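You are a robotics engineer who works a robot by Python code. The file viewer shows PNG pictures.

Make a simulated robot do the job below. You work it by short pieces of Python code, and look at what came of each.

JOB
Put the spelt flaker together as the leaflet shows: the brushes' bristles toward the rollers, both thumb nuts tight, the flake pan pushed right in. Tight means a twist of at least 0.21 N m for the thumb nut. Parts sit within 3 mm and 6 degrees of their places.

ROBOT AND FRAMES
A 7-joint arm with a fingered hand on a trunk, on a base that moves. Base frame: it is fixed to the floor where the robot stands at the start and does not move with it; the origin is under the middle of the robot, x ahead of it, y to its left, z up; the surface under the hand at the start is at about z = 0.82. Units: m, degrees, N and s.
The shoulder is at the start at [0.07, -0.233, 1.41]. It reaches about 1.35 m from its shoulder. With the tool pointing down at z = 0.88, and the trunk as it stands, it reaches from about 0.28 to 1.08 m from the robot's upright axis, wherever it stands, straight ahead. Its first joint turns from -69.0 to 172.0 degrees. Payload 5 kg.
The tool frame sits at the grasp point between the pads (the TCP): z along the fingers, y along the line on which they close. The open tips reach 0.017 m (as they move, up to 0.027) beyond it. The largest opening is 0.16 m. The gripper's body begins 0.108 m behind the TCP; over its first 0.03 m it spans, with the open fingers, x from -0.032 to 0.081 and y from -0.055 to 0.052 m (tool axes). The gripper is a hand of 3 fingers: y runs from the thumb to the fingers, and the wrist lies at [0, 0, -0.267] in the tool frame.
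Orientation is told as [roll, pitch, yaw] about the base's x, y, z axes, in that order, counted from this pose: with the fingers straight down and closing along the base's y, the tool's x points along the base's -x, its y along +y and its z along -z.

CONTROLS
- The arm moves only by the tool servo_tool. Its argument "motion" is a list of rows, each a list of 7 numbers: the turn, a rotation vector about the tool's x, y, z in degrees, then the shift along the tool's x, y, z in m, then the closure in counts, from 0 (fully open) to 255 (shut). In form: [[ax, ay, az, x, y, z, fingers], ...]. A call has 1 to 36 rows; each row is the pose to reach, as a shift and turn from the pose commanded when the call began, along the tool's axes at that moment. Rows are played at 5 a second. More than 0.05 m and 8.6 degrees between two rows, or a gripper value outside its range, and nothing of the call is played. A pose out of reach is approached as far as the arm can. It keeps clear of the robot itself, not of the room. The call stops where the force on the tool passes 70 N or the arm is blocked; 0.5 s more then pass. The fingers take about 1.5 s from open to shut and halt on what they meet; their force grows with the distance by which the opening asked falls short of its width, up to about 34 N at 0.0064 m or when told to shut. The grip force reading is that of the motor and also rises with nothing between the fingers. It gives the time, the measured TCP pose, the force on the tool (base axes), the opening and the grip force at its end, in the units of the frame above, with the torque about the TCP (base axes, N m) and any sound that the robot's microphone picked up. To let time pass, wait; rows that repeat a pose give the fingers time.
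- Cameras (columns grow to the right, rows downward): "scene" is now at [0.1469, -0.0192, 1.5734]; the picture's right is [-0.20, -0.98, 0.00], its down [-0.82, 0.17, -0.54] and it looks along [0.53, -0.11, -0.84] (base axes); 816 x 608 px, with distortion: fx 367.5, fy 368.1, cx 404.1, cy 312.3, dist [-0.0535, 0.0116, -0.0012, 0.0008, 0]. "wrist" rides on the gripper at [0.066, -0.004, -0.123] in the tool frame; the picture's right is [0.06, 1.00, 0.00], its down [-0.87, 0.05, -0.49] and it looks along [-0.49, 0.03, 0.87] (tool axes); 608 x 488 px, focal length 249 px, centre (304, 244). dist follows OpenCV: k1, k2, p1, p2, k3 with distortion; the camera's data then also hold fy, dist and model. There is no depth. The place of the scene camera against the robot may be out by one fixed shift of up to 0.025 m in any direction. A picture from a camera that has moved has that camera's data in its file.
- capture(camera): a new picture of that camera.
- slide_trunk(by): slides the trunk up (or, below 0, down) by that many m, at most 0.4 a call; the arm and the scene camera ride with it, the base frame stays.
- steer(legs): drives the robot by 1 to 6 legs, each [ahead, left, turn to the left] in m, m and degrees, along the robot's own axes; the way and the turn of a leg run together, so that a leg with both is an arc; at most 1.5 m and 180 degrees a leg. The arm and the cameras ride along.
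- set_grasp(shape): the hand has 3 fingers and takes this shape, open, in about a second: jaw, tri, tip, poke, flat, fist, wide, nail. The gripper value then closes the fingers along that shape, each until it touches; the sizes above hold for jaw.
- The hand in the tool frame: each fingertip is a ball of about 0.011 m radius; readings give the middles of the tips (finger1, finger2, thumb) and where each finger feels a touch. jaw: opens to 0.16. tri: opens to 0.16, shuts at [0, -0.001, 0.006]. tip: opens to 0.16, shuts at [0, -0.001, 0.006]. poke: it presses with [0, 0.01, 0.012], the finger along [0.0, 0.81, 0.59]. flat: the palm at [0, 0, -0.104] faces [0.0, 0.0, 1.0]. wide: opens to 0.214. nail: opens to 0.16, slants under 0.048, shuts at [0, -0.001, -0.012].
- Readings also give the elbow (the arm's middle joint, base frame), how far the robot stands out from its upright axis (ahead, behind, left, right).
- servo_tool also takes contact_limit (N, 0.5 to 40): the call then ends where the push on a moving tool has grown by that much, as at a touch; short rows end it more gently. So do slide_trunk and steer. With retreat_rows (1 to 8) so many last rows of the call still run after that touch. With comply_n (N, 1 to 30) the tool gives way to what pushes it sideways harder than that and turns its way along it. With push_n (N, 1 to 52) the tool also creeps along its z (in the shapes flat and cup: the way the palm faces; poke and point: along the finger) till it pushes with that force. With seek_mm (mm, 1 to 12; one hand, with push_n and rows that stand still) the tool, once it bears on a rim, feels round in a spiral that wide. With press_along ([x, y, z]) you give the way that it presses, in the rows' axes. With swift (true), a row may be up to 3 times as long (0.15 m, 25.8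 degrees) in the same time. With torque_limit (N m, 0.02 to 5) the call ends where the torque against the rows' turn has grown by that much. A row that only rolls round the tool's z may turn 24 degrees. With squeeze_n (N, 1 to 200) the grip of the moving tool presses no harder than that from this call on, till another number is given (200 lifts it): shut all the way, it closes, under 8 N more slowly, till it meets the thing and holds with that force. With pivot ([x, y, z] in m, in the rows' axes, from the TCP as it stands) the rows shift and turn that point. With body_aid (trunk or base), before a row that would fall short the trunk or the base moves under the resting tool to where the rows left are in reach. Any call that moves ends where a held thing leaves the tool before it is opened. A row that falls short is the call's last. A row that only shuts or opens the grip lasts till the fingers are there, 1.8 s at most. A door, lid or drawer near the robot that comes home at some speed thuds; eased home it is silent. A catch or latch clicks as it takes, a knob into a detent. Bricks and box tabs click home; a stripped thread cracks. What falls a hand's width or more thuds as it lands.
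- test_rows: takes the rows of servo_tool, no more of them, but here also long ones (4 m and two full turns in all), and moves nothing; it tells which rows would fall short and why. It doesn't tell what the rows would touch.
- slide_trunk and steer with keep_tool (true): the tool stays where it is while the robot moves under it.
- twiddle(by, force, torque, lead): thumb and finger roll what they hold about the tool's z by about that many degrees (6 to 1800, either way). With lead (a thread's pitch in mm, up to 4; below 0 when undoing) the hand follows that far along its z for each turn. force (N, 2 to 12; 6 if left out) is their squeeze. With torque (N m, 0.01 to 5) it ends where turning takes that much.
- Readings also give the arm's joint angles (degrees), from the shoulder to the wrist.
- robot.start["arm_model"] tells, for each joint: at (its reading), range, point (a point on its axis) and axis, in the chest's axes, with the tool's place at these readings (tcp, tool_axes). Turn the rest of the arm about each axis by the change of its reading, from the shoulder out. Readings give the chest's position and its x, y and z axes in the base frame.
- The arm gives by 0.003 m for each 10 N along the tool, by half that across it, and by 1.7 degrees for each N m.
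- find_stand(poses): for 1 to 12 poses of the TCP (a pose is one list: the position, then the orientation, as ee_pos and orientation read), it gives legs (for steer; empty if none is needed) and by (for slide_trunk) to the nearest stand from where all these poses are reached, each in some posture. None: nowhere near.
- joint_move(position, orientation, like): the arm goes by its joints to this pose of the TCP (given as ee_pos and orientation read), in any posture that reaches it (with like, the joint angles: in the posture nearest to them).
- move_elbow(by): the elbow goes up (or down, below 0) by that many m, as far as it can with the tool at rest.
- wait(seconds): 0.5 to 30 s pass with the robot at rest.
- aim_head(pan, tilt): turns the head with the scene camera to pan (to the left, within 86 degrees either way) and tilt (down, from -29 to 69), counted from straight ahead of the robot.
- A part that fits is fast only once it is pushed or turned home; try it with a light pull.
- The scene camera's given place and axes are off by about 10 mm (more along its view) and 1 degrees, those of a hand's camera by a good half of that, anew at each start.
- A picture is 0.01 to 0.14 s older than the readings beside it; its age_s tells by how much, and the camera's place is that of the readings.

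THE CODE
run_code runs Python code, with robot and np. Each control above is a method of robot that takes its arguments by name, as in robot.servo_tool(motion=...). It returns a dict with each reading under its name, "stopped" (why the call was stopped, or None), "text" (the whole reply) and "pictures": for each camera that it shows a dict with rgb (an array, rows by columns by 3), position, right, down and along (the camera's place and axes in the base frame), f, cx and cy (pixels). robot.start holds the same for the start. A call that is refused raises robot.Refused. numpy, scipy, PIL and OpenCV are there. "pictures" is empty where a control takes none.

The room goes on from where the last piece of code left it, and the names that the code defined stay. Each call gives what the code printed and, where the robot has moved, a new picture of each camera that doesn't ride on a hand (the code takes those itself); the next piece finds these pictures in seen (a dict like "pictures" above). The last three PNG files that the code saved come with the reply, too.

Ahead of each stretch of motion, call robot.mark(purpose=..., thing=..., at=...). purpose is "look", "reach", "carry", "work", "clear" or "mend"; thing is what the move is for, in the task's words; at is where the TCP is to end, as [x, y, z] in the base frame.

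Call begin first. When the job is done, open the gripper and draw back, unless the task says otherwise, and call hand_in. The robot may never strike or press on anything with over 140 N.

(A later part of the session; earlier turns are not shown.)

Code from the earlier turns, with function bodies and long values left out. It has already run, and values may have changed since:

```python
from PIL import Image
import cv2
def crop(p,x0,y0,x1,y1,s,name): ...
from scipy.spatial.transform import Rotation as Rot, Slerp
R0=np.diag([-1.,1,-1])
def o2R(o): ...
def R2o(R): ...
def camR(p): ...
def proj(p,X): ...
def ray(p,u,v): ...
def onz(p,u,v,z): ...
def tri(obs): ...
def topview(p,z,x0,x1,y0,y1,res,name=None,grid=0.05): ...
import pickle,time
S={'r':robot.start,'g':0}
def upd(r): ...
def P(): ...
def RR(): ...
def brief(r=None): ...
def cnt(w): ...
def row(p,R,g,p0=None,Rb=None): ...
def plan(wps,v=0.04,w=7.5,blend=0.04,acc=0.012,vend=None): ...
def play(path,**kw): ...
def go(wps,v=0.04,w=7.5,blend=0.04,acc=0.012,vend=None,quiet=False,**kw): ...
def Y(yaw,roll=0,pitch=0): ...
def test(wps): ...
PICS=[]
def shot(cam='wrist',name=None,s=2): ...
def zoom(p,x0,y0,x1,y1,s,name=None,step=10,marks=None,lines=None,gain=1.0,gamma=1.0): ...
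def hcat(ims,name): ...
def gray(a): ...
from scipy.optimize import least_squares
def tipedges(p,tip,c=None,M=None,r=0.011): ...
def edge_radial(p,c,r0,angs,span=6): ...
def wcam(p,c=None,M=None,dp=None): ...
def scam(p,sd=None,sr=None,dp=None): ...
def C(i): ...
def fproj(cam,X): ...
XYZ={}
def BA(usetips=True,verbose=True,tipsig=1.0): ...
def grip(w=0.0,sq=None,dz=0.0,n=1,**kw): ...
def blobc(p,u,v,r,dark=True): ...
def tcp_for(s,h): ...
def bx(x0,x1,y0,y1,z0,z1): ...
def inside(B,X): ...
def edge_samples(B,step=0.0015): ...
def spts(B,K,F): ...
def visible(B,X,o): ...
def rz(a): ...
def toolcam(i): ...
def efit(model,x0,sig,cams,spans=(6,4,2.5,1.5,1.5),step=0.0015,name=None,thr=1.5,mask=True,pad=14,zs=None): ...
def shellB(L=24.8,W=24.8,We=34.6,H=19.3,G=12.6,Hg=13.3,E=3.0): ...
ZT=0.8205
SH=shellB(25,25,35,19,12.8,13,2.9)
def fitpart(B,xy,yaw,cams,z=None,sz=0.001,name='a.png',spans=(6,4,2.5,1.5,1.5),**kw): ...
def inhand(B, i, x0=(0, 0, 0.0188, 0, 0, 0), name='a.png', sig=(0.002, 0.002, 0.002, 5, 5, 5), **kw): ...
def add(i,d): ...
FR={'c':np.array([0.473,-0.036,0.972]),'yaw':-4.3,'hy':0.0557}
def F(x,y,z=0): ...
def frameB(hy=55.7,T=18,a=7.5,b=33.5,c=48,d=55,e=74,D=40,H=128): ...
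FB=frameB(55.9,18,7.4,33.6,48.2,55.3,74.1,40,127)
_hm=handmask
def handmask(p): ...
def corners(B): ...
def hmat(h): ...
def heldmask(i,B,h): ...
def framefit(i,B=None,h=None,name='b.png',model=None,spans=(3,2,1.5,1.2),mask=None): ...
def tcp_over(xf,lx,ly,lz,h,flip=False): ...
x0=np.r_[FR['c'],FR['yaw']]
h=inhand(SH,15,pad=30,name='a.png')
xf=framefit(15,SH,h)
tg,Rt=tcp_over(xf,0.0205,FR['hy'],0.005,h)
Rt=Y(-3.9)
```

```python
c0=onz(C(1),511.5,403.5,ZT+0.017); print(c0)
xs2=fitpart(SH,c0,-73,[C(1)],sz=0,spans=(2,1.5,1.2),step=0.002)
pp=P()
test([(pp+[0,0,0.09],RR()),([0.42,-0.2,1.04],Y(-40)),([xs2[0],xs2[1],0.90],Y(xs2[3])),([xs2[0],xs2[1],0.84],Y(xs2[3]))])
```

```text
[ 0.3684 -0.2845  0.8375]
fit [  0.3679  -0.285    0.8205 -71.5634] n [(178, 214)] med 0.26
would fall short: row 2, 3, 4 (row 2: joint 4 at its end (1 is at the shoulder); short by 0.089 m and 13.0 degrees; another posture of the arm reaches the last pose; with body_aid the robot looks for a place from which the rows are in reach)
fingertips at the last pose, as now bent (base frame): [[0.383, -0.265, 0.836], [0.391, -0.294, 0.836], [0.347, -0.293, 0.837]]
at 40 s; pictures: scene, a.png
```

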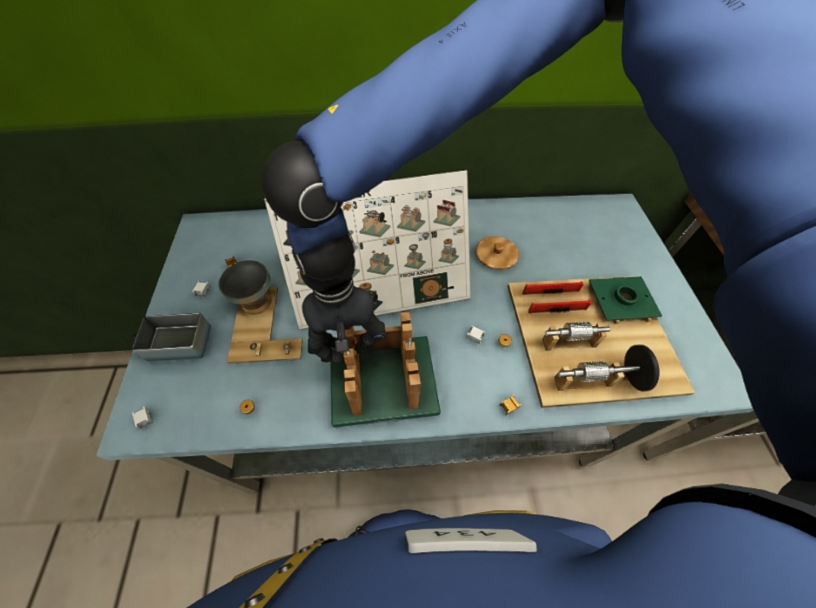

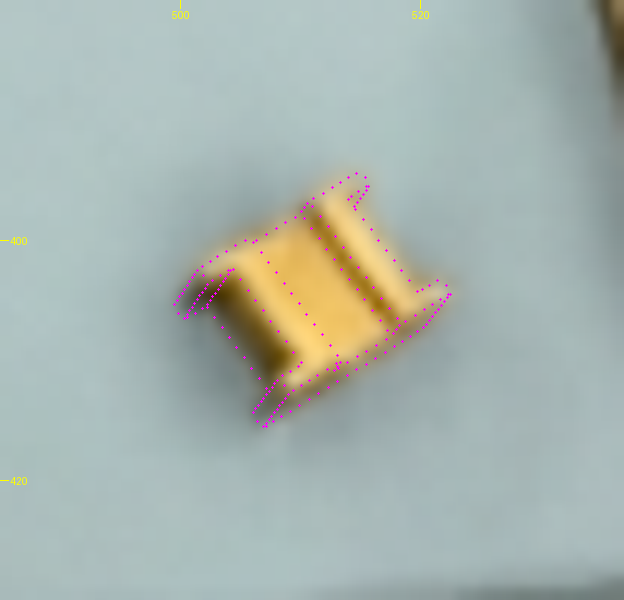

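```python
AM=robot.start['arm_model']; Q0=np.array(AM['at']); AP=np.array(AM['point']); AX=np.array(AM['axis']); AX/=np.linalg.norm(AX,axis=1)[:,None]; RNG=np.array(AM['range'])
def fk(q,full=False):
    R=np.eye(3);t=np.zeros(3);pts=[];axs=[]
    for j in range(7):
        pts.append(R@AP[j]+t);axs.append(R@AX[j])
        Rj=Rot.from_rotvec(AX[j]*np.radians(q[j]-Q0[j])).as_matrix()
        t=t+R@(AP[j]-Rj@AP[j]);R=R@Rj
    p=R@np.array(AM['tcp'])+t; Rt=R@np.array(AM['tool_axes']).T
    return (p,Rt,np.array(pts),np.array(axs)) if full else (p,Rt)
r=S['r'];ch=np.array(r['chest position']);CA=np.array(r['chest axes']).T
p,Rt_,pts,axs=fk(r['joint angles'],True);print(ch+CA@p,P(),R2o(CA@Rt_));print(ch+pts@CA.T)
for q4 in(2,20,60,100,128,140,144):
    q=np.array(r['joint angles']);q[3]=q4;p,Rt_,pts,_=fk(q,True);print(q4,np.linalg.norm(pts[5]-pts[1]),np.linalg.norm(pts[5]-p))
def ik(p,R,q0,chest,hd=0,margin=3):
    Rc=rz(hd);pl=Rc.T@(np.array(p)-chest);Rl=Rc.T@R;q0=np.clip(np.array(q0,float),RNG[:,0]+margin+.01,RNG[:,1]-margin-.01)
    def res(q):
        a,b=fk(q);return np.r_[(a-pl)*1000,Rot.from_matrix(b@Rl.T).as_rotvec(degrees=True)*3,(q-q0)*0.01]
    s=least_squares(res,q0,bounds=(RNG[:,0]+margin,RNG[:,1]-margin));return s.x,np.linalg.norm(s.fun[:6])
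K={'shellR':([0.368,-0.285,0.84],-72),'shellR up':([0.40,-0.26,1.0],-50),'frame hi':([0.46,-0.09,1.04],-4),'hopper hi':([0.473,-0.037,1.17],-4),'shell3':([0.88,0.30,0.84],0),'shell4':([0.943,-0.024,0.84],0),'shell4 hi':([0.943,-0.024,1.15],0),'cap4':([1.03,0.11,0.84],0),'cap1':([0.48,0.47,0.84],0),'pan':([0.66,0.42,0.87],0),'crank':([0.38,-0.50,0.87],85),'deck':([0.53,-0.63,0.86],-5),'lid':([0.76,-0.39,0.85],0)}
for cx,cy,cz in[(0,0,0),(0,0,0.12),(0,0,-0.12),(0,0.15,0),(0,0.2,0.1),(-0.08,0,0)]:
    print((cx,cy,cz),{k:round(ik(v[0],Y(v[1]),r['joint angles'],ch+[cx,cy,cz])[1]) for k,v in K.items()})
```

```text
[0.4934 0.0194 0.9522] [0.4977 0.0186 0.9482] [ 0.1232 -0.1704 -4.172 ]
[[ 0.0701 -0.1474  1.4108]
 [ 0.0701 -0.2354  1.4106]
 [ 0.2306 -0.2816  1.4328]
 [ 0.6165 -0.3561  1.4709]
 [ 0.5031  0.0225  1.3124]
 [ 0.4926  0.0189  1.2189]
 [ 0.4928  0.019   1.1639]]
2 1.0251817640516276 0.2667082866078461
20 1.0217952501581107 0.2667082866078459
60 0.9269045605015473 0.26670828660784596
100 0.7233018371151435 0.26670828660784596
128 0.5306120730710363 0.266708286607846
140 0.43967921075779415 0.2667082866078461
144 0.4087361967838314 0.2667082866078459
(0, 0, 0) {'shellR': 2, 'shellR up': 39, 'frame hi': 1, 'hopper hi': 0, 'shell3': 9, 'shell4': 0, 'shell4 hi': 0, 'cap4': 13, 'cap1': 25, 'pan': 7, 'crank': 0, 'deck': 0, 'lid': 0}
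(0, 0, 0.12) {'shellR': 0, 'shellR up': 5, 'frame hi': 0, 'hopper hi': 0, 'shell3': 13, 'shell4': 0, 'shell4 hi': 0, 'cap4': 29, 'cap1': 21, 'pan': 11, 'crank': 0, 'deck': 0, 'lid': 0}
(0, 0, -0.12) {'shellR': 45, 'shellR up': 54, 'frame hi': 8, 'hopper hi': 0, 'shell3': 2, 'shell4': 0, 'shell4 hi': 0, 'cap4': 4, 'cap1': 27, 'pan': 5, 'crank': 0, 'deck': 0, 'lid': 0}
(0, 0.15, 0) {'shellR': 0, 'shellR up': 17, 'frame hi': 15, 'hopper hi': 13, 'shell3': 0, 'shell4': 0, 'shell4 hi': 0, 'cap4': 0, 'cap1': 0, 'pan': 0, 'crank': 0, 'deck': 0, 'lid': 0}
(0, 0.2, 0.1) {'shellR': 0, 'shellR up': 0, 'frame hi': 0, 'hopper hi': 12, 'shell3': 0, 'shell4': 0, 'shell4 hi': 0, 'cap4': 3, 'cap1': 0, 'pan': 0, 'crank': 0, 'deck': 0, 'lid': 0}
(-0.08, 0, 0) {'shellR': 0, 'shellR up': 0, 'frame hi': 0, 'hopper hi': 0, 'shell3': 34, 'shell4': 0, 'shell4 hi': 0, 'cap4': 47, 'cap1': 23, 'pan': 17, 'crank': 0, 'deck': 0, 'lid': 0}
at 40 s; pictures: none, as the robot has not moved
```

```python
print('leaf TL',tri([(C(1),265.3,197.3),(C(0),167.8,373.2)]))
print('leaf back-left foot',tri([(C(0),221.8,280.6),(C(7),330.8,332.5)]))
print('leaf TR',onz(C(1),468.2,169.8,1.09),'BR',onz(C(1),471,298,0.8245))
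for nm,i,u,v,z in[('shell3',2,349,338,0.835),('shell3',0,290,298.5,.835),('shell4',2,229.5,388.5,0.832),('cap4',2,295.5,396,0.835),('cap4',0,223.6,337,.835),('cap2',2,377.5,305,0.842),('cap1',2,391.5,88,.842),('cap3',1,476,333,.84),('lid',1,498.5,252.5,.83),('hopper',0,256,272,.93),('hopper',1,244.5,278,.93),('pan',0,353,229,.87),('crank',1,597,371,.87),('idle',1,581,331,.87),('deck',1,627,298,.84)]:
    print(nm,onz(C(i),u,v,z))
def ik2(p,R,q0,chest,hd=0,margin=4): return ik(p,R,q0,chest,hd,margin)
K={'shellR':([0.368,-0.285,0.84],-72),'shellR up':([0.41,-0.25,1.02],-50),'frame hi':([0.45,-0.09,1.05],-4),'frame hiL':([0.455,0.02,1.05],-4),'brushF':([0.42,-0.035,1.03],85),'shell3':([0.88,0.30,0.84],0),'shell4':([0.943,-0.024,0.84],0),'cap4':([1.03,0.11,0.84],0),'cap1':([0.48,0.47,0.84],0),'pan':([0.66,0.42,0.87],0),'crank':([0.39,-0.49,0.87],85),'deck':([0.53,-0.63,0.86],-5)}
t0=time.time()
for cx,cy,cz in[(0,0.15,0.1),(0,0.2,0.13),(0,0.25,0.1),(0,0.3,0.13),(-0.02,0.25,0.05),(0.0,0.15,0.05)]:
    print((cx,cy,cz),{k:round(ik2(v[0],Y(v[1]),r['joint angles'],ch+[cx,cy,cz])[1]) for k,v in K.items()})
```

```text
leaf TL (array([0.7874, 0.1378, 1.0861]), [array([-0. , -0.1]), array([ 0. , -0.1])])
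leaf back-left foot (array([0.8242, 0.1388, 0.8307]), [array([ 0., -0.]), array([-0.,  0.])])
leaf TR [ 0.7896 -0.2788  1.09  ] BR [ 0.6475 -0.2842  0.8245]
shell3 [0.8676 0.3013 0.835 ]
shell3 [0.8674 0.3005 0.835 ]
shell4 [ 0.931  -0.0029  0.832 ]
cap4 [1.0122 0.1281 0.835 ]
cap4 [1.0118 0.1263 0.835 ]
cap2 [0.7962 0.3731 0.842 ]
cap1 [0.4826 0.4619 0.842 ]
cap3 [ 0.5411 -0.2613  0.84  ]
lid [ 0.7741 -0.3989  0.83  ]
hopper [0.7232 0.237  0.93  ]
hopper [0.7254 0.2296 0.93  ]
pan [0.6554 0.416  0.87  ]
crank [ 0.3891 -0.4719  0.87  ]
idle [ 0.485  -0.4819  0.87  ]
deck [ 0.5639 -0.659   0.84  ]
(0, 0.15, 0.1) {'shellR': 0, 'shellR up': 0, 'frame hi': 7, 'frame hiL': 0, 'brushF': 15, 'shell3': 0, 'shell4': 0, 'cap4': 7, 'cap1': 0, 'pan': 0, 'crank': 0, 'deck': 0}
(0, 0.2, 0.13) {'shellR': 0, 'shellR up': 0, 'frame hi': 0, 'frame hiL': 0, 'brushF': 7, 'shell3': 0, 'shell4': 0, 'cap4': 8, 'cap1': 0, 'pan': 0, 'crank': 0, 'deck': 0}
(0, 0.25, 0.1) {'shellR': 0, 'shellR up': 0, 'frame hi': 0, 'frame hiL': 4, 'brushF': 15, 'shell3': 0, 'shell4': 0, 'cap4': 0, 'cap1': 0, 'pan': 0, 'crank': 0, 'deck': 0}
(0, 0.3, 0.13) {'shellR': 0, 'shellR up': 0, 'frame hi': 0, 'frame hiL': 0, 'brushF': 0, 'shell3': 0, 'shell4': 0, 'cap4': 3, 'cap1': 0, 'pan': 0, 'crank': 0, 'deck': 0}
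(-0.02, 0.25, 0.05) {'shellR': 0, 'shellR up': 0, 'frame hi': 1, 'frame hiL': 5, 'brushF': 18, 'shell3': 0, 'shell4': 0, 'cap4': 2, 'cap1': 0, 'pan': 0, 'crank': 0, 'deck': 0}
(0.0, 0.15, 0.05) {'shellR': 0, 'shellR up': 13, 'frame hi': 18, 'frame hiL': 8, 'brushF': 28, 'shell3': 0, 'shell4': 0, 'cap4': 1, 'cap1': 0, 'pan': 0, 'crank': 0, 'deck': 0}
at 40 s; pictures: none, as the robot has not moved
```

```python
robot.mark(purpose="clear",thing="bearing shell",at=[0.4977,0.0186,1.07])
grip(0.042)
r=upd(robot.slide_trunk(by=0.12)); brief(); print(r['chest position'],r['trunk travel left (down, up)'])
p=shot('wrist','a.png')
```

```text
{'time_s': 41.3, 'ee_pos': [0.4968, 0.0182, 0.9489], 'orientation': [0.1, 0.1, -4.2], 'ft_force': [-0.6, -0.2, 0.2], 'moment': [0.02, 0.03, 0.0], 'opening': 0.0418, 'grip_force': 0.1, 'stopped': None}
    mean force: [0.12, -0.61, 0.54]
    fingertips: [[0.0148, 0.0302, 0.0057], [-0.0155, 0.031, 0.0064], [-0.0003, -0.0332, 0.0053]]
    joint angles: [97.9, 15.8, -113.5, 128.3, -68.5, -7.1, 113.7]
    joints allow a turn about the tool's z of: [60.0, -290.0]
{'time_s': 43.3, 'ee_pos': [0.4969, 0.0183, 1.0687], 'orientation': [0.1, 0.1, -4.2], 'ft_force': [0.4, 1.0, 1.2], 'moment': [-0.02, 0.0, 0.01], 'opening': 0.0419, 'grip_force': 0.1, 'stopped': None}
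    fingertips: [[0.0148, 0.0302, 0.0057], [-0.0146, 0.0323, 0.0067], [-0.0003, -0.0332, 0.0053]]
    joint angles: [97.7, 15.8, -113.5, 128.2, -68.6, -7.3, 113.7]
[0.0069, -0.004, 1.5316] [-0.921, 0.019]
pic 16
at 43 s; pictures: scene, a.png
```

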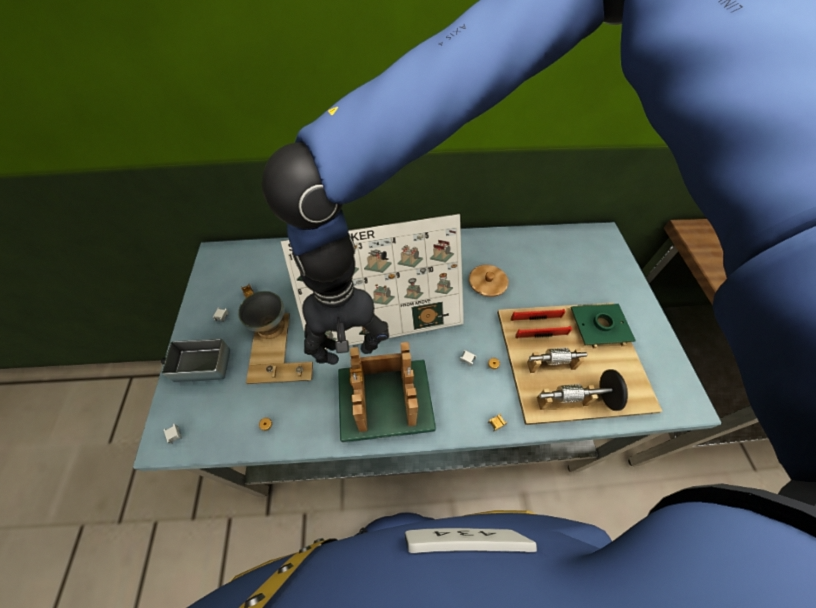

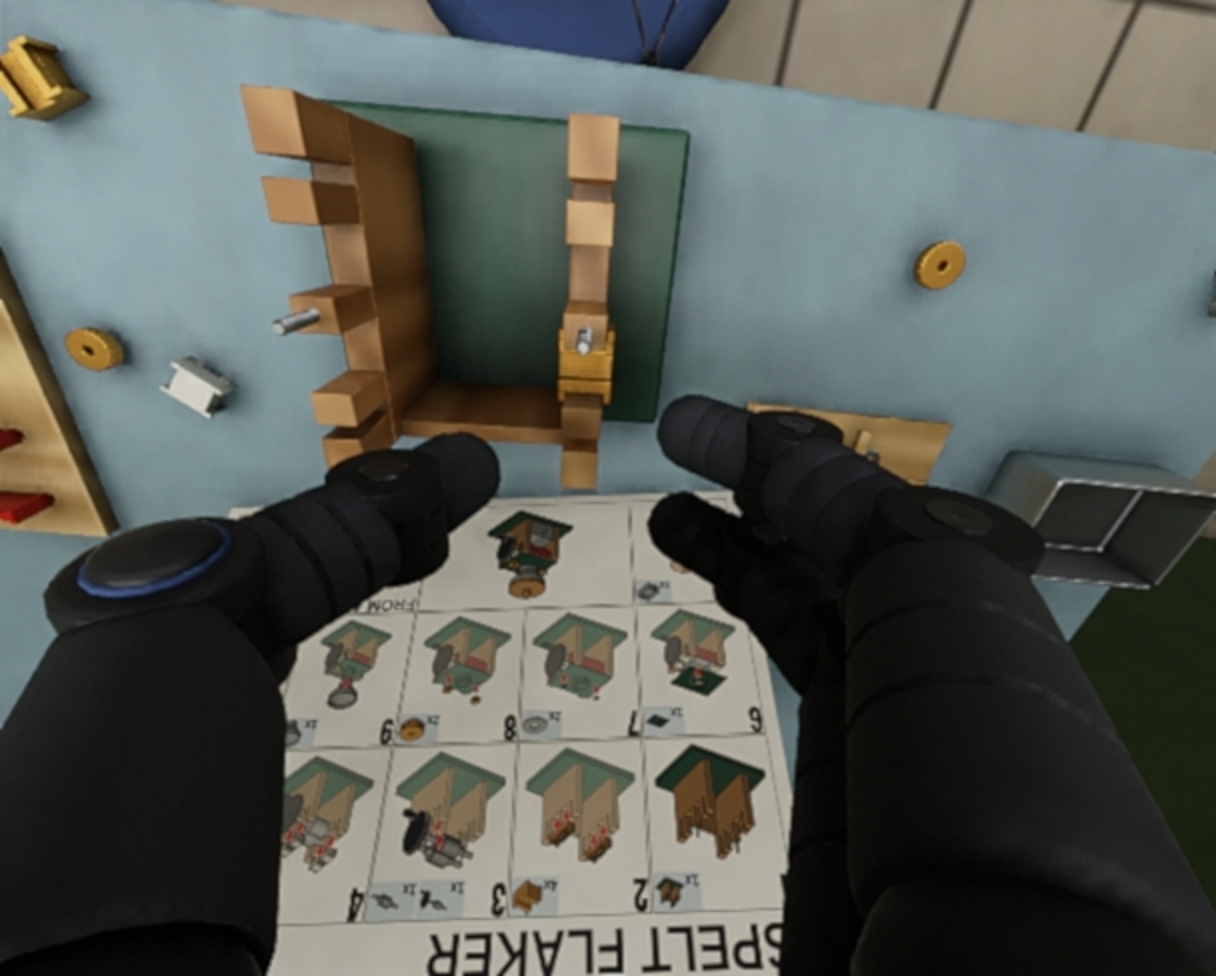

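```python
robot.mark(purpose="reach",thing="bearing shell",at=[0.867,0.30,0.84])
r=upd(robot.steer(legs=[[0,0.3,0]])); brief(); print(r['robot x, y, heading'],r['chest position'])
p=shot('wrist','a.png'); ps=shot('scene')
hcat([topview(C(i),0.838,0.83,0.91,0.26,0.34,0.0002,grid=0.02) for i in (0,2,17,18)],'b.png')
```

```text
{'time_s': 45.9, 'ee_pos': [0.4983, 0.3169, 1.07], 'orientation': [-0.2, 0.2, -4.3], 'ft_force': [-0.1, 0.3, -0.4], 'moment': [0.03, 0.0, -0.03], 'opening': 0.0419, 'grip_force': 0.1, 'stopped': None}
    fingertips: [[0.0148, 0.0302, 0.0057], [-0.0146, 0.0323, 0.0067], [-0.0003, -0.0332, 0.0053]]
    joint angles: [97.7, 15.8, -113.5, 128.1, -68.7, -6.9, 113.7]
[0.0029, 0.2957, -0.0] [0.0076, 0.2959, 1.5304]
pic 17
pic 18
at 46 s; pictures: scene, a.png, b.png
```

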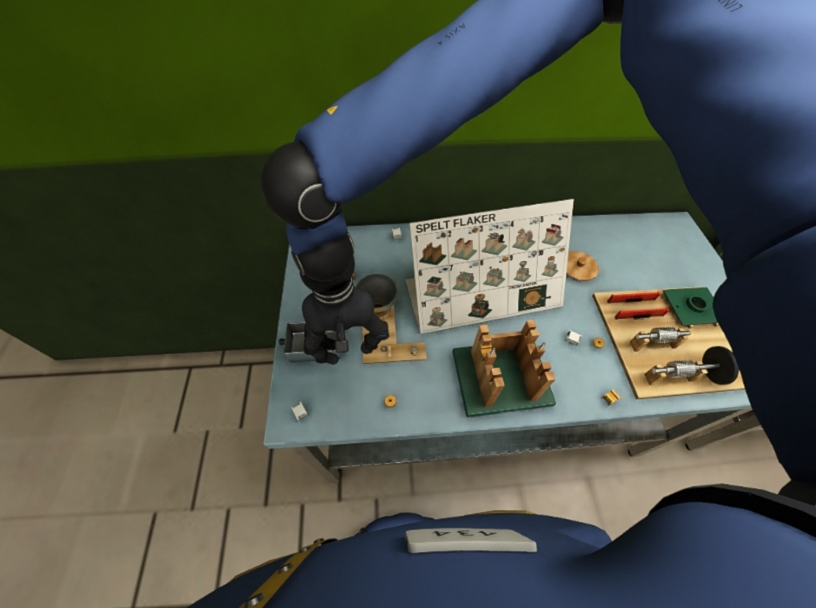

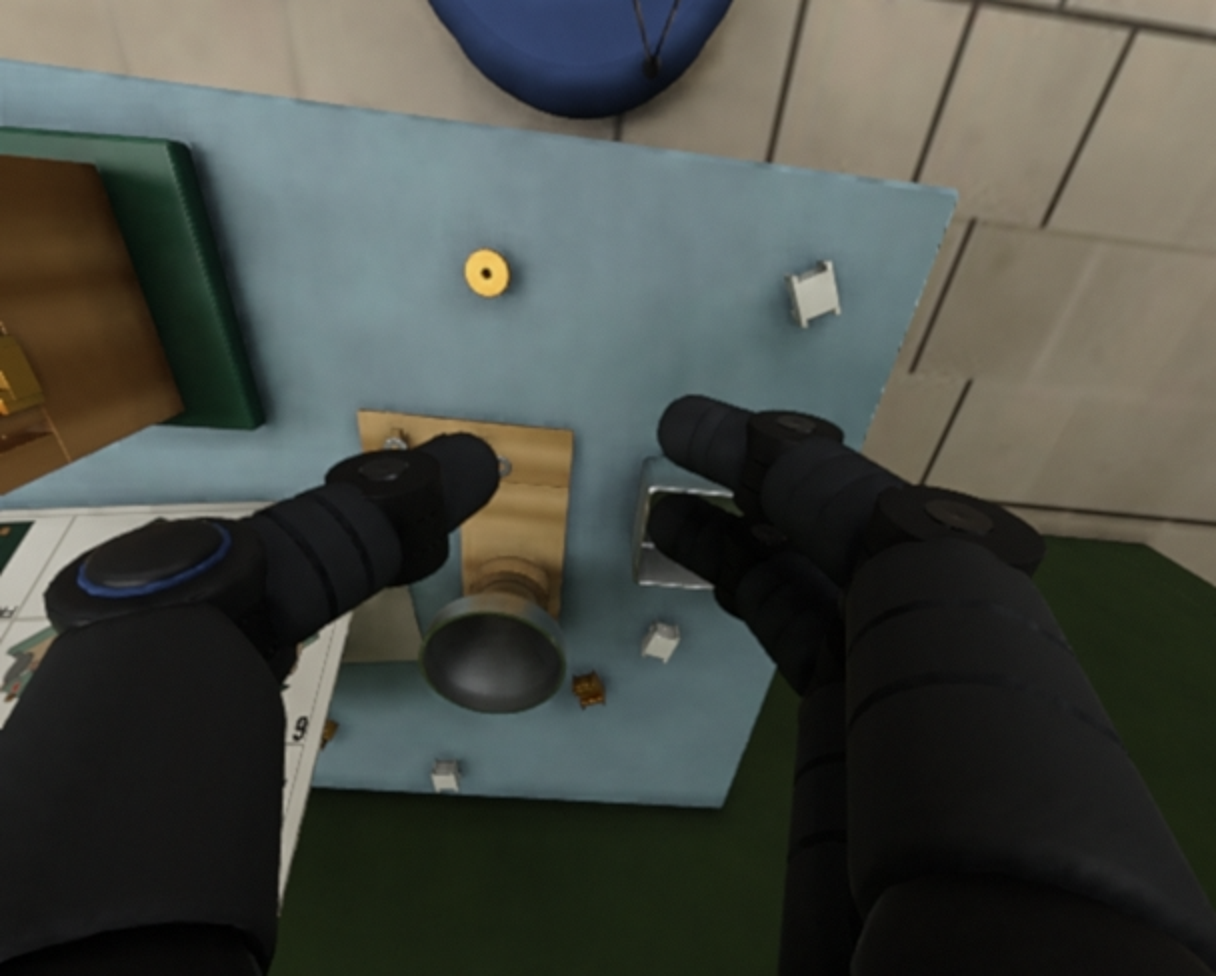

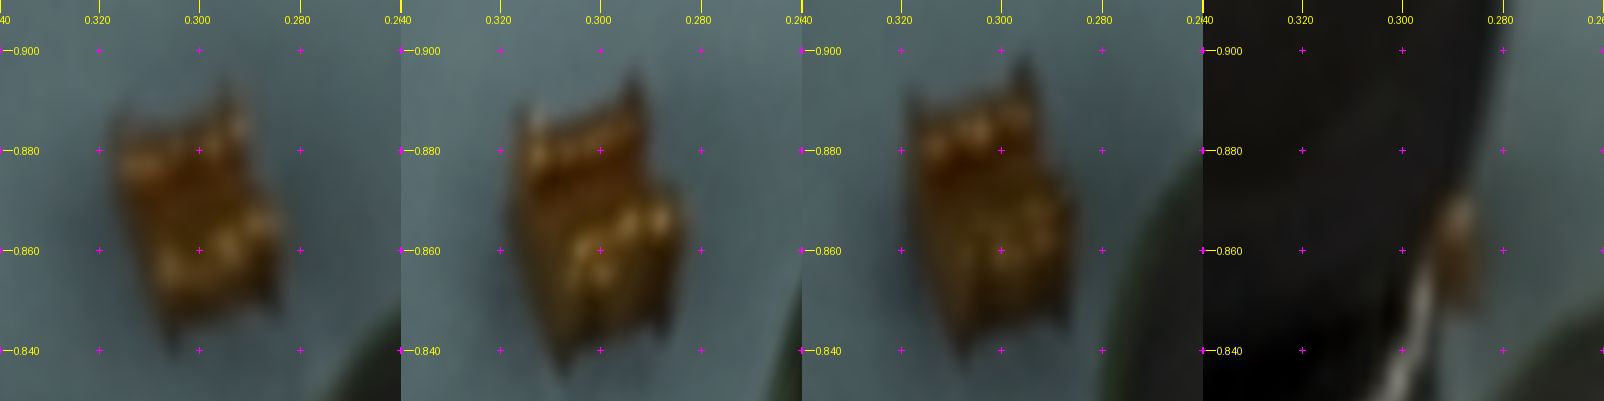

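```python
wps=[([0.83,0.30,1.03],Y(12),None),([0.871,0.301,0.96],Y(16),None),([0.871,0.301,0.885],Y(16),cnt(0.046))]
test([(w[0],w[1]) for w in wps]+[([0.871,0.301,0.839],Y(16))])
go(wps,v=0.045,blend=0.08)
p=shot('wrist','b.png')
x=fitpart(SH,[0.871,0.301],16,[C(19)],sz=0,spans=(8,5,3,1.5,1.5))
print(RR().T@(x[:3]-P()))
```

```text
every row is in reach
fingertips at the last pose, as now bent (base frame): [[0.848, 0.325, 0.832], [0.876, 0.334, 0.831], [0.88, 0.268, 0.833]]
{'time_s': 49.2, 'ee_pos': [0.8702, 0.2977, 0.8836], 'orientation': [-0.1, 0.1, 16.2], 'ft_force': [0.8, -1.2, -0.3], 'moment': [-0.01, 0.02, -0.04], 'opening': 0.0446, 'grip_force': 0.1, 'stopped': None}
    fingertips: [[0.0151, 0.0333, 0.0058], [-0.0151, 0.0328, 0.0066], [0.0003, -0.0348, 0.0053]]
    joint angles: [86.5, 7.2, -124.5, 67.6, -56.0, 8.9, 48.1]
    joints allow a turn about the tool's z of: [140.0, -230.0]
pic 19
fit [ 0.8704  0.3008  0.8205 18.5173] n [(198, 208)] med 0.38
[-0.0011  0.003   0.0631]
at 49 s; pictures: scene, b.png, a.png
```

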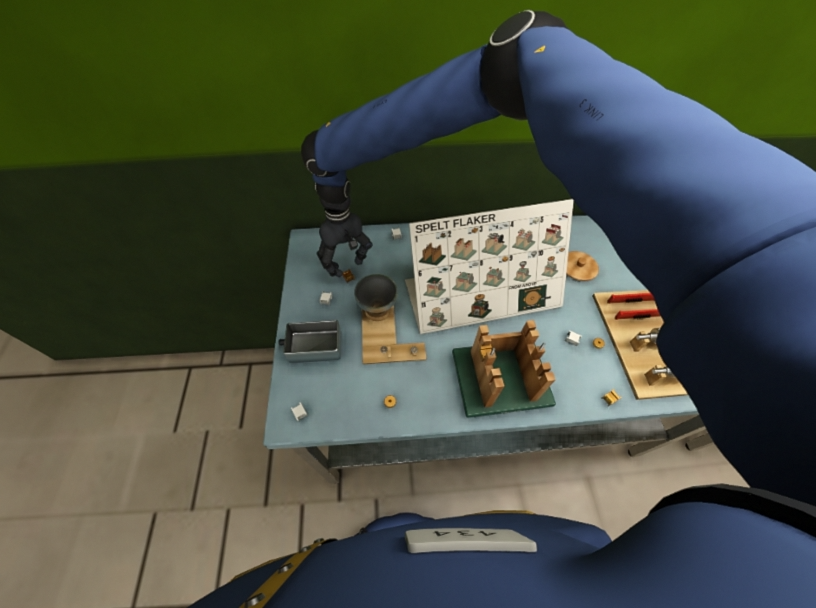

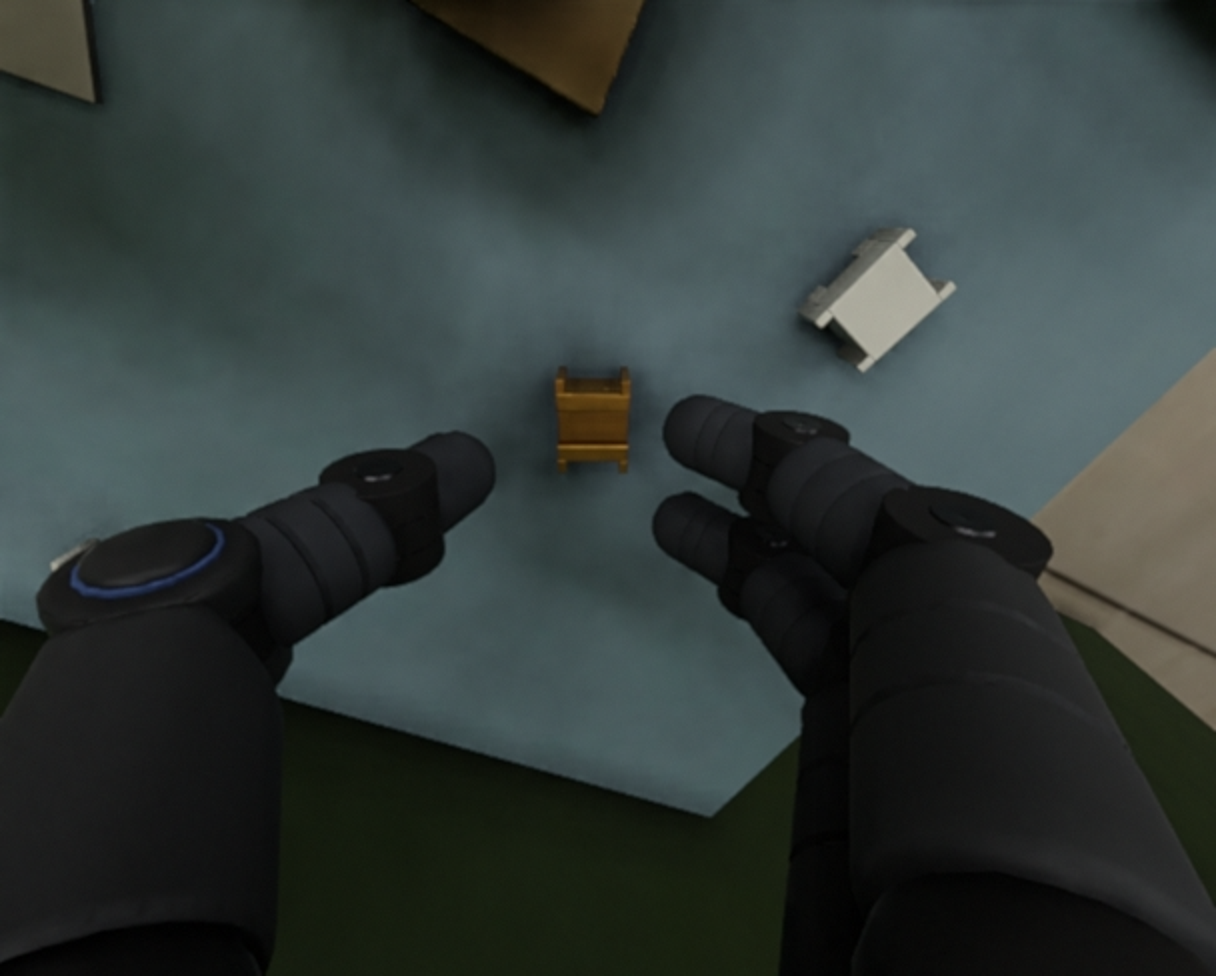

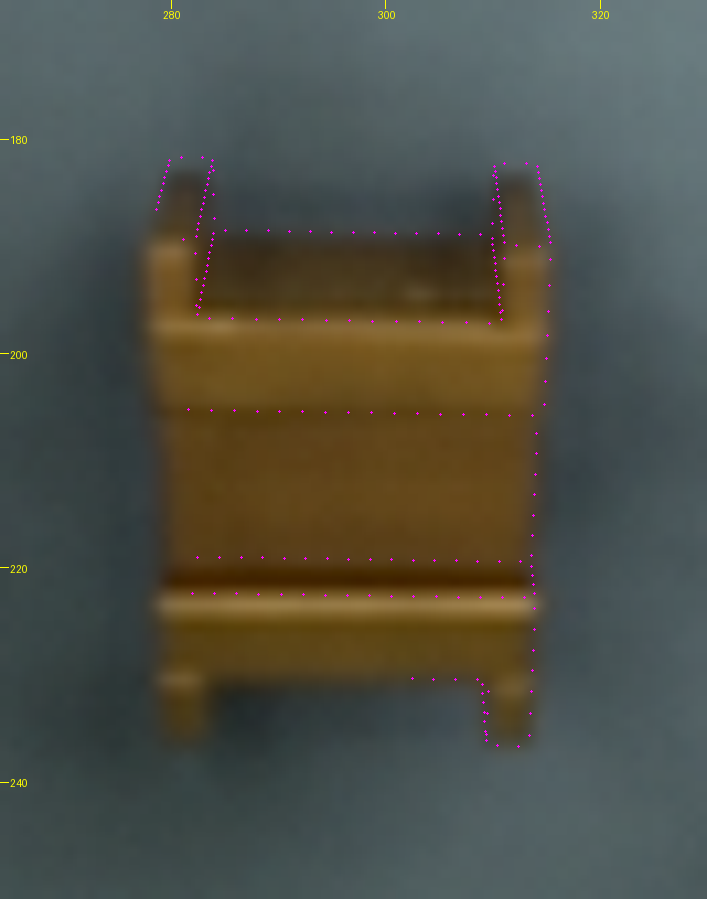

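```python
def _hm(p):
    a=cv2.GaussianBlur(p['rgb'].astype(np.float32),(0,0),1.5); mx=a.max(2)
    m=((mx<75)&(a[...,1]-a[...,0]<4.5)&(a[...,0]-a[...,2]<9)).astype(np.uint8)
    m=cv2.morphologyEx(m,cv2.MORPH_CLOSE,np.ones((3,3),np.uint8)); m=cv2.morphologyEx(m,cv2.MORPH_OPEN,np.ones((9,9),np.uint8))
    n,lab=cv2.connectedComponents(m); keep=set(lab[-3])-{0}
    return cv2.dilate(np.isin(lab,list(keep)).astype(np.uint8),np.ones((5,5),np.uint8))>0
Image.fromarray(np.hstack([(PICS[i]['rgb']*(1-0.0)+_hm(PICS[i])[...,None]*np.array([120,0,0])).clip(0,255).astype(np.uint8) for i in (19,15)])).save('b.png')
def last(): return len(PICS)-1
def descend_on(B,x,z=0.8395,open_=0.042):
    Rg=Y(x[3]); tg=x[:3]+Rg@np.array([0,0.0008,0])
    go([([tg[0],tg[1],z+0.02],Rg,cnt(open_)),([tg[0],tg[1],z],Rg,None)],v=0.012,acc=0.005,blend=0.015,quiet=True)
    shot('wrist'); x2=fitpart(B,x[:2],x[3],[C(last())],sz=0,spans=(4,2.5,1.5,1.5))
    e=RR().T@(x2[:3]-P()); dy=x2[3]-S['r']['orientation'][2]; print('in tool',e,'dyaw',round(dy,1),S['r']['ee_pos'],S['r']['ft_force']); return x2,e,dy
x=fitpart(SH,x[:2],x[3],[C(19)],sz=0)
x2,e,dy=descend_on(SH,x)
```

```text
fit [ 0.8704  0.3008  0.8205 18.532 ] n [(254, 262)] med 0.33
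pic 20
fit [ 0.8719  0.3004  0.8205 18.7251] n [(232, 252)] med 0.24
in tool [ 0.0005 -0.0013  0.0195] dyaw 0.6 [0.872, 0.3018, 0.84] [0.3, -0.4, 0.0]
at 51 s; pictures: scene, b.png, a.png
```

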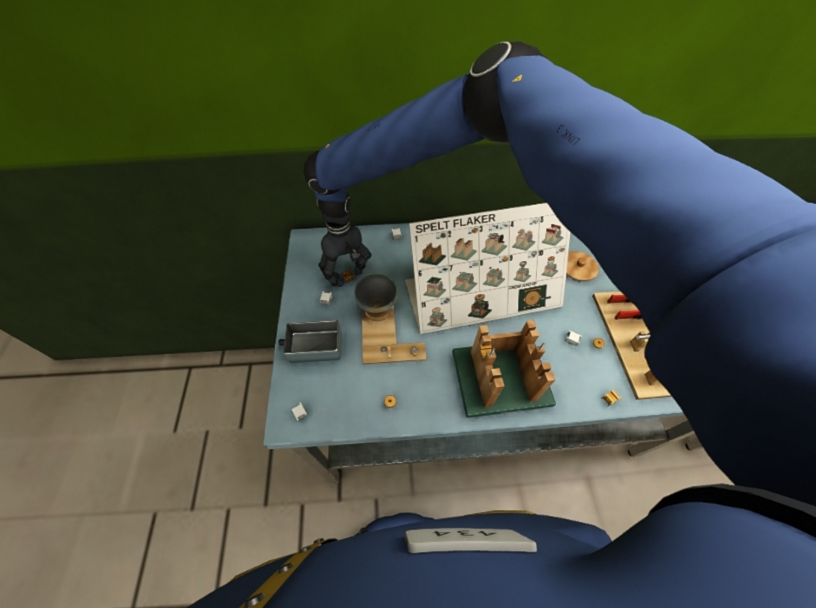

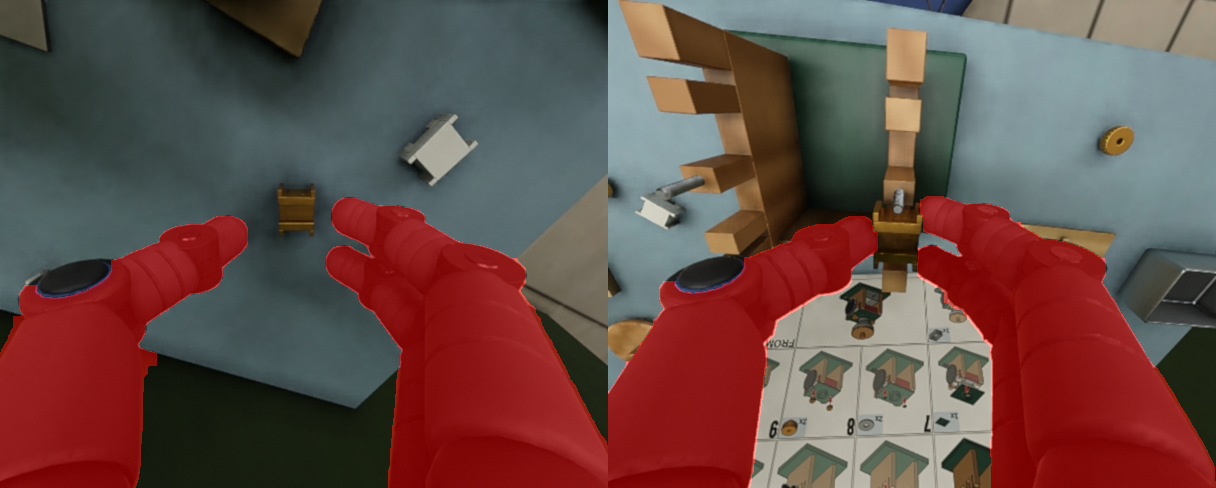

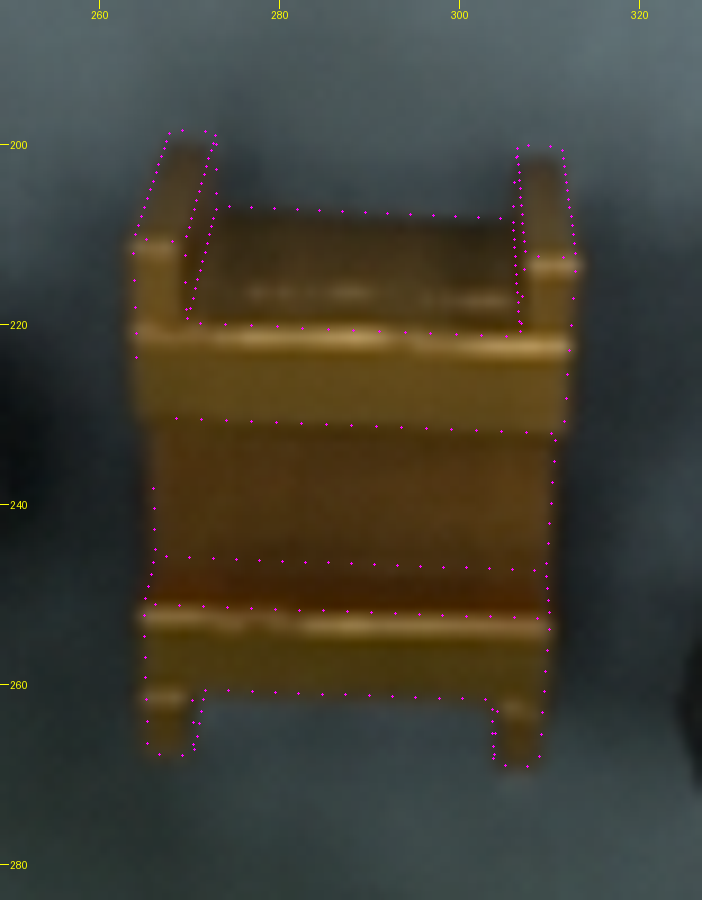

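```python
def held_ok(r,wmin,wmax,n=3):
    t=[l for l in r['text'].split('\n') if l.startswith('touch')]
    ok=wmin<r['opening']<wmax and r['grip_force']>3 and t and t[0].count('[')-1>=n
    if not ok: print('GRIP NOT OK')
    return bool(ok)
H0=np.array([0,-0.001,0.019,0,0,0.3])
def hover_measure(B,lx,ly,lz,h0,flip=False,model=None,mask=None):
    shot('wrist'); i=last()
    h=inhand(B,i,x0=h0,pad=30,name='a.png',spans=(4,2.5,1.5,1.5)); xf=framefit(i,B,h,model=model,mask=mask)
    tg,Rt=tcp_over(xf,lx,ly,lz,h,flip); print('offset',(tg-P())*1000,'yaw',R2o(Rt)[2],S['r']['orientation']); return h,xf,tg,Rt
r=grip(0,10,n=2)
if held_ok(r,0.019,0.025):
    tg,Rt=tcp_over(np.r_[FR['c'],FR['yaw']],0.0205,-FR['hy'],0.006,H0)
    robot.mark(purpose="carry",thing="bearing shell",at=[float(tg[0]),float(tg[1]),0.949])
    pp=P()
    wps=[(pp+[0,0,0.10],None,None),([0.80,0.30,1.03],Y(12),None),([0.58,0.22,1.06],Y(3),None),([tg[0],tg[1]+0.02,1.06],Rt,None),([tg[0],tg[1],1.03],Rt,None),(tg,Rt,None)]
    test([(w[0],w[1] if w[1] is not None else RR()) for w in wps])
```

```text
{'time_s': 52.2, 'ee_pos': [0.8719, 0.3018, 0.84], 'orientation': [0.1, 0.1, 18.1], 'ft_force': [-1.1, -0.6, 0.6], 'moment': [-0.01, 0.0, 0.02], 'opening': 0.0208, 'grip_force': 9.6, 'stopped': None}
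    mean force: [0.01, 0.04, 0.09]
    fingertips: [[0.015, 0.02, 0.0057], [-0.0151, 0.0197, 0.0071], [-0.0002, -0.0221, 0.0044]]
    touch: [[0.0147, 0.0121, 0.0056], [-0.0148, 0.0123, 0.0068], [-0.0005, -0.013, 0.0057]]
    joint angles: [83.5, 5.1, -126.6, 63.1, -53.5, 9.7, 45.1]
    joints allow a turn about the tool's z of: [150.0, -230.0]
every row is in reach
fingertips at the last pose, as now bent (base frame): [[0.476, -0.072, 0.988], [0.506, -0.075, 0.987], [0.488, -0.116, 0.989]]
at 52 s; pictures: scene
```

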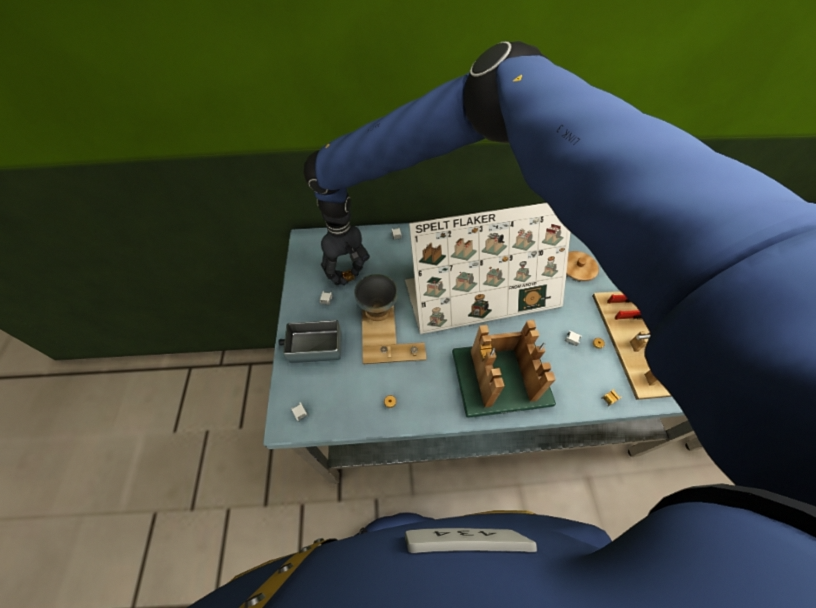

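```python
go(wps,v=0.04,acc=0.008,vend=0.005,blend=0.05)
h,xf,tg,Rt=hover_measure(SH,0.0205,-FR['hy'],0.005,H0)
```

```text
{'time_s': 58.1, 'ee_pos': [0.4898, -0.0937, 0.9931], 'orientation': [0.2, -0.2, -3.6], 'ft_force': [0.5, 0.5, -1.8], 'moment': [0.04, 0.0, -0.02], 'opening': 0.0208, 'grip_force': 10.1, 'stopped': None}
    fingertips: [[0.015, 0.02, 0.0057], [-0.0151, 0.0197, 0.0071], [-0.0008, -0.0232, 0.0048]]
    touch: [[0.0151, 0.0118, 0.006], [-0.0154, 0.012, 0.0076], [-0.0005, -0.0131, 0.0053]]
    joint angles: [94.0, 67.0, -122.6, 129.8, -66.0, -17.1, 62.1]
    joints allow a turn about the tool's z of: [110.0, -230.0]
pic 21
fit [-0.     -0.0018  0.0198  0.7399 -0.2841 -0.0659] n [(193, 215)] med 0.27
fit [ 0.4732 -0.0378  0.9701 -4.4361] n [(357, 450)] med 0.24
offset [-0.3713  0.35    1.7747] yaw -4.502009405028563 [0.2, -0.2, -3.6]
at 58 s; pictures: scene, a.png, b.png
```

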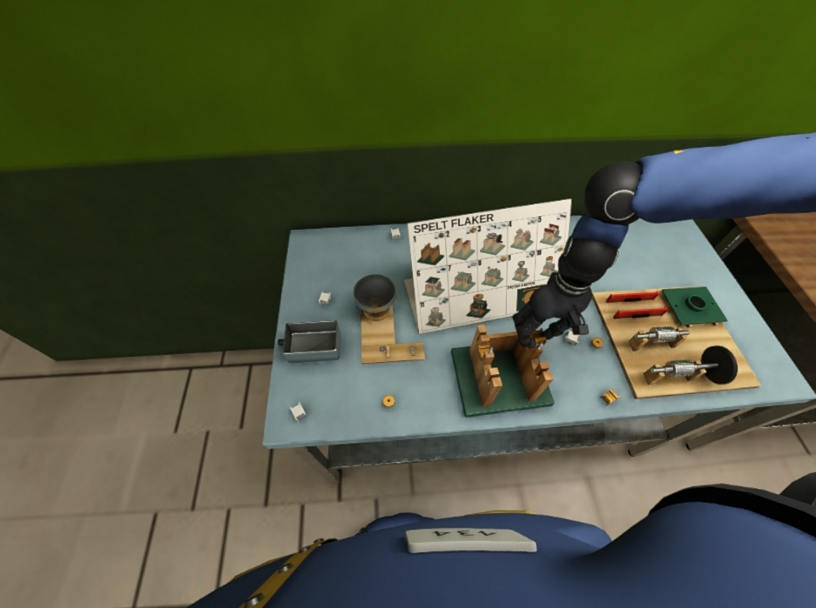

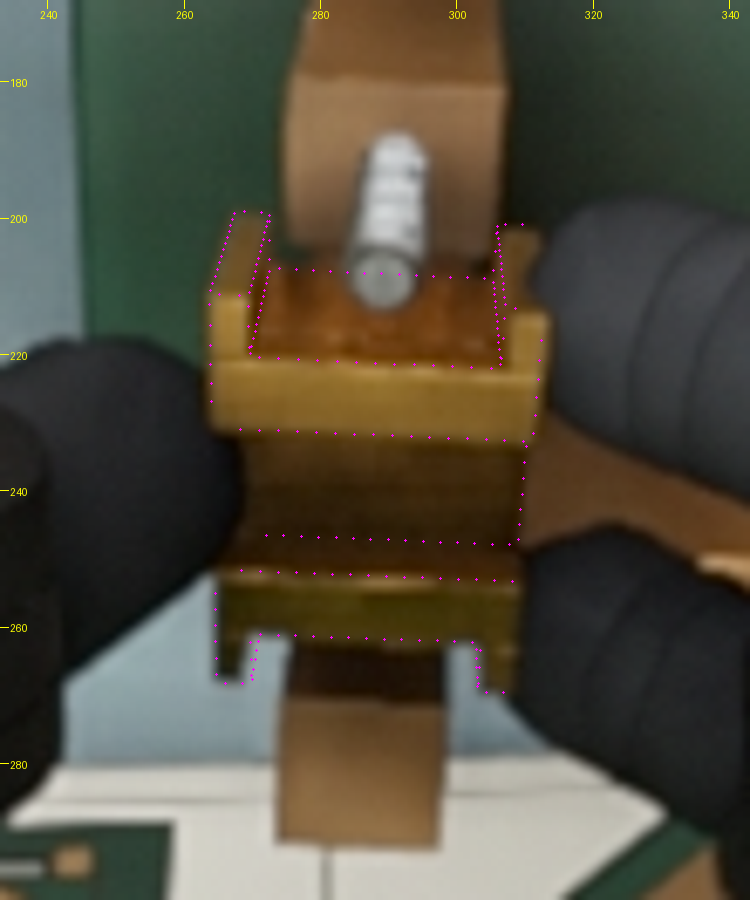

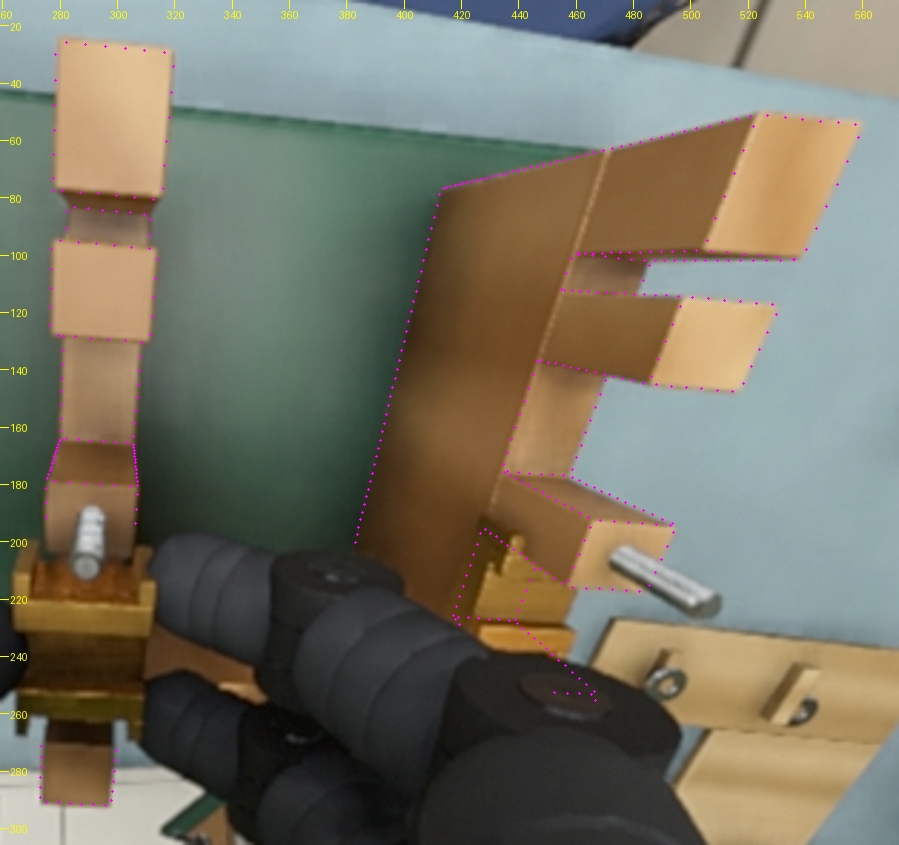

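```python
def insert(tg,Rt,depth,cl=3.5,v=0.004):
    pp=P()
    return go([([tg[0],tg[1],pp[2]-0.001],Rt,None),(tg-[0,0,depth],Rt,None)],v=v,acc=0.0015,blend=0.002,contact_limit=cl)
r=insert(tg,Rt,0.049)
```

```text
{'time_s': 59.5, 'ee_pos': [0.4893, -0.0945, 0.9874], 'orientation': [-0.2, 0.2, -4.5], 'ft_force': [0.7, -0.6, -2.4], 'moment': [-0.01, 0.0, -0.02], 'opening': 0.021, 'grip_force': 10.4, 'stopped': "stopped in row 4: the force on the tool changed by as much as was asked; the commanded pose now lies on the row's line, as far along as the tool got"}
    fingertips: [[0.0154, 0.0195, 0.006], [-0.0151, 0.0197, 0.0071], [-0.0008, -0.0232, 0.0048]]
    touch: [[0.0153, 0.0111, 0.0056], [-0.0156, 0.012, 0.0073], [-0.0004, -0.0128, 0.0054]]
    joint angles: [93.3, 66.4, -122.4, 129.4, -66.0, -17.4, 63.4]
    joints allow a turn about the tool's z of: [110.0, -230.0]
    stopped in row 4: the force on the tool changed by as much as was asked; the commanded pose now lies on the row's line, as far along as the tool got
at 59 s; pictures: scene
```

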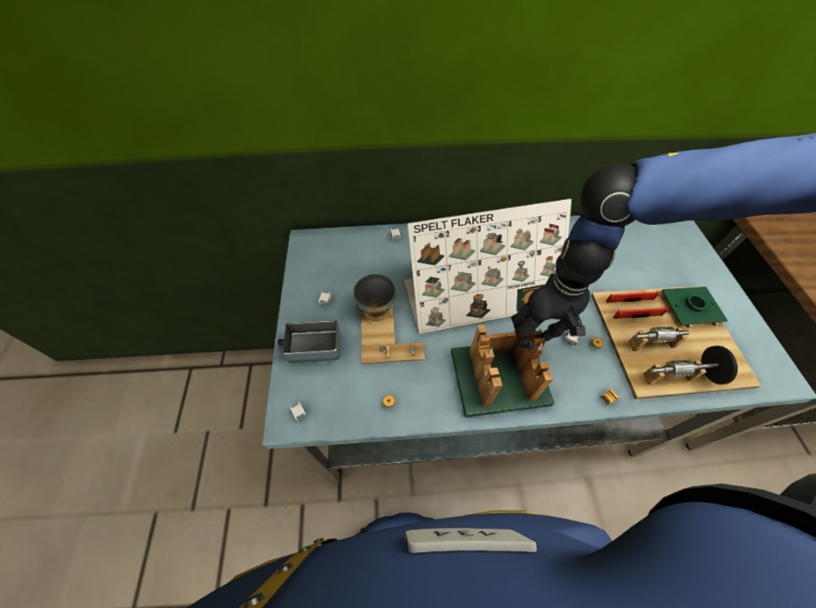

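```python
h,xf,tg,Rt=hover_measure(SH,0.0205,-FR['hy'],0.0,h)
```

```text
pic 22
fit [ 0.0016 -0.0017  0.0177  0.2618  4.1821  0.2536] n [(198, 215)] med 0.32
fit [ 0.4722 -0.0394  0.9696 -4.3139] n [(377, 460)] med 0.28
offset [ 0.8102 -0.6099 -0.1227] yaw -4.060329474421809 [-0.2, 0.2, -4.5]
at 59 s; pictures: a.png, b.png
```

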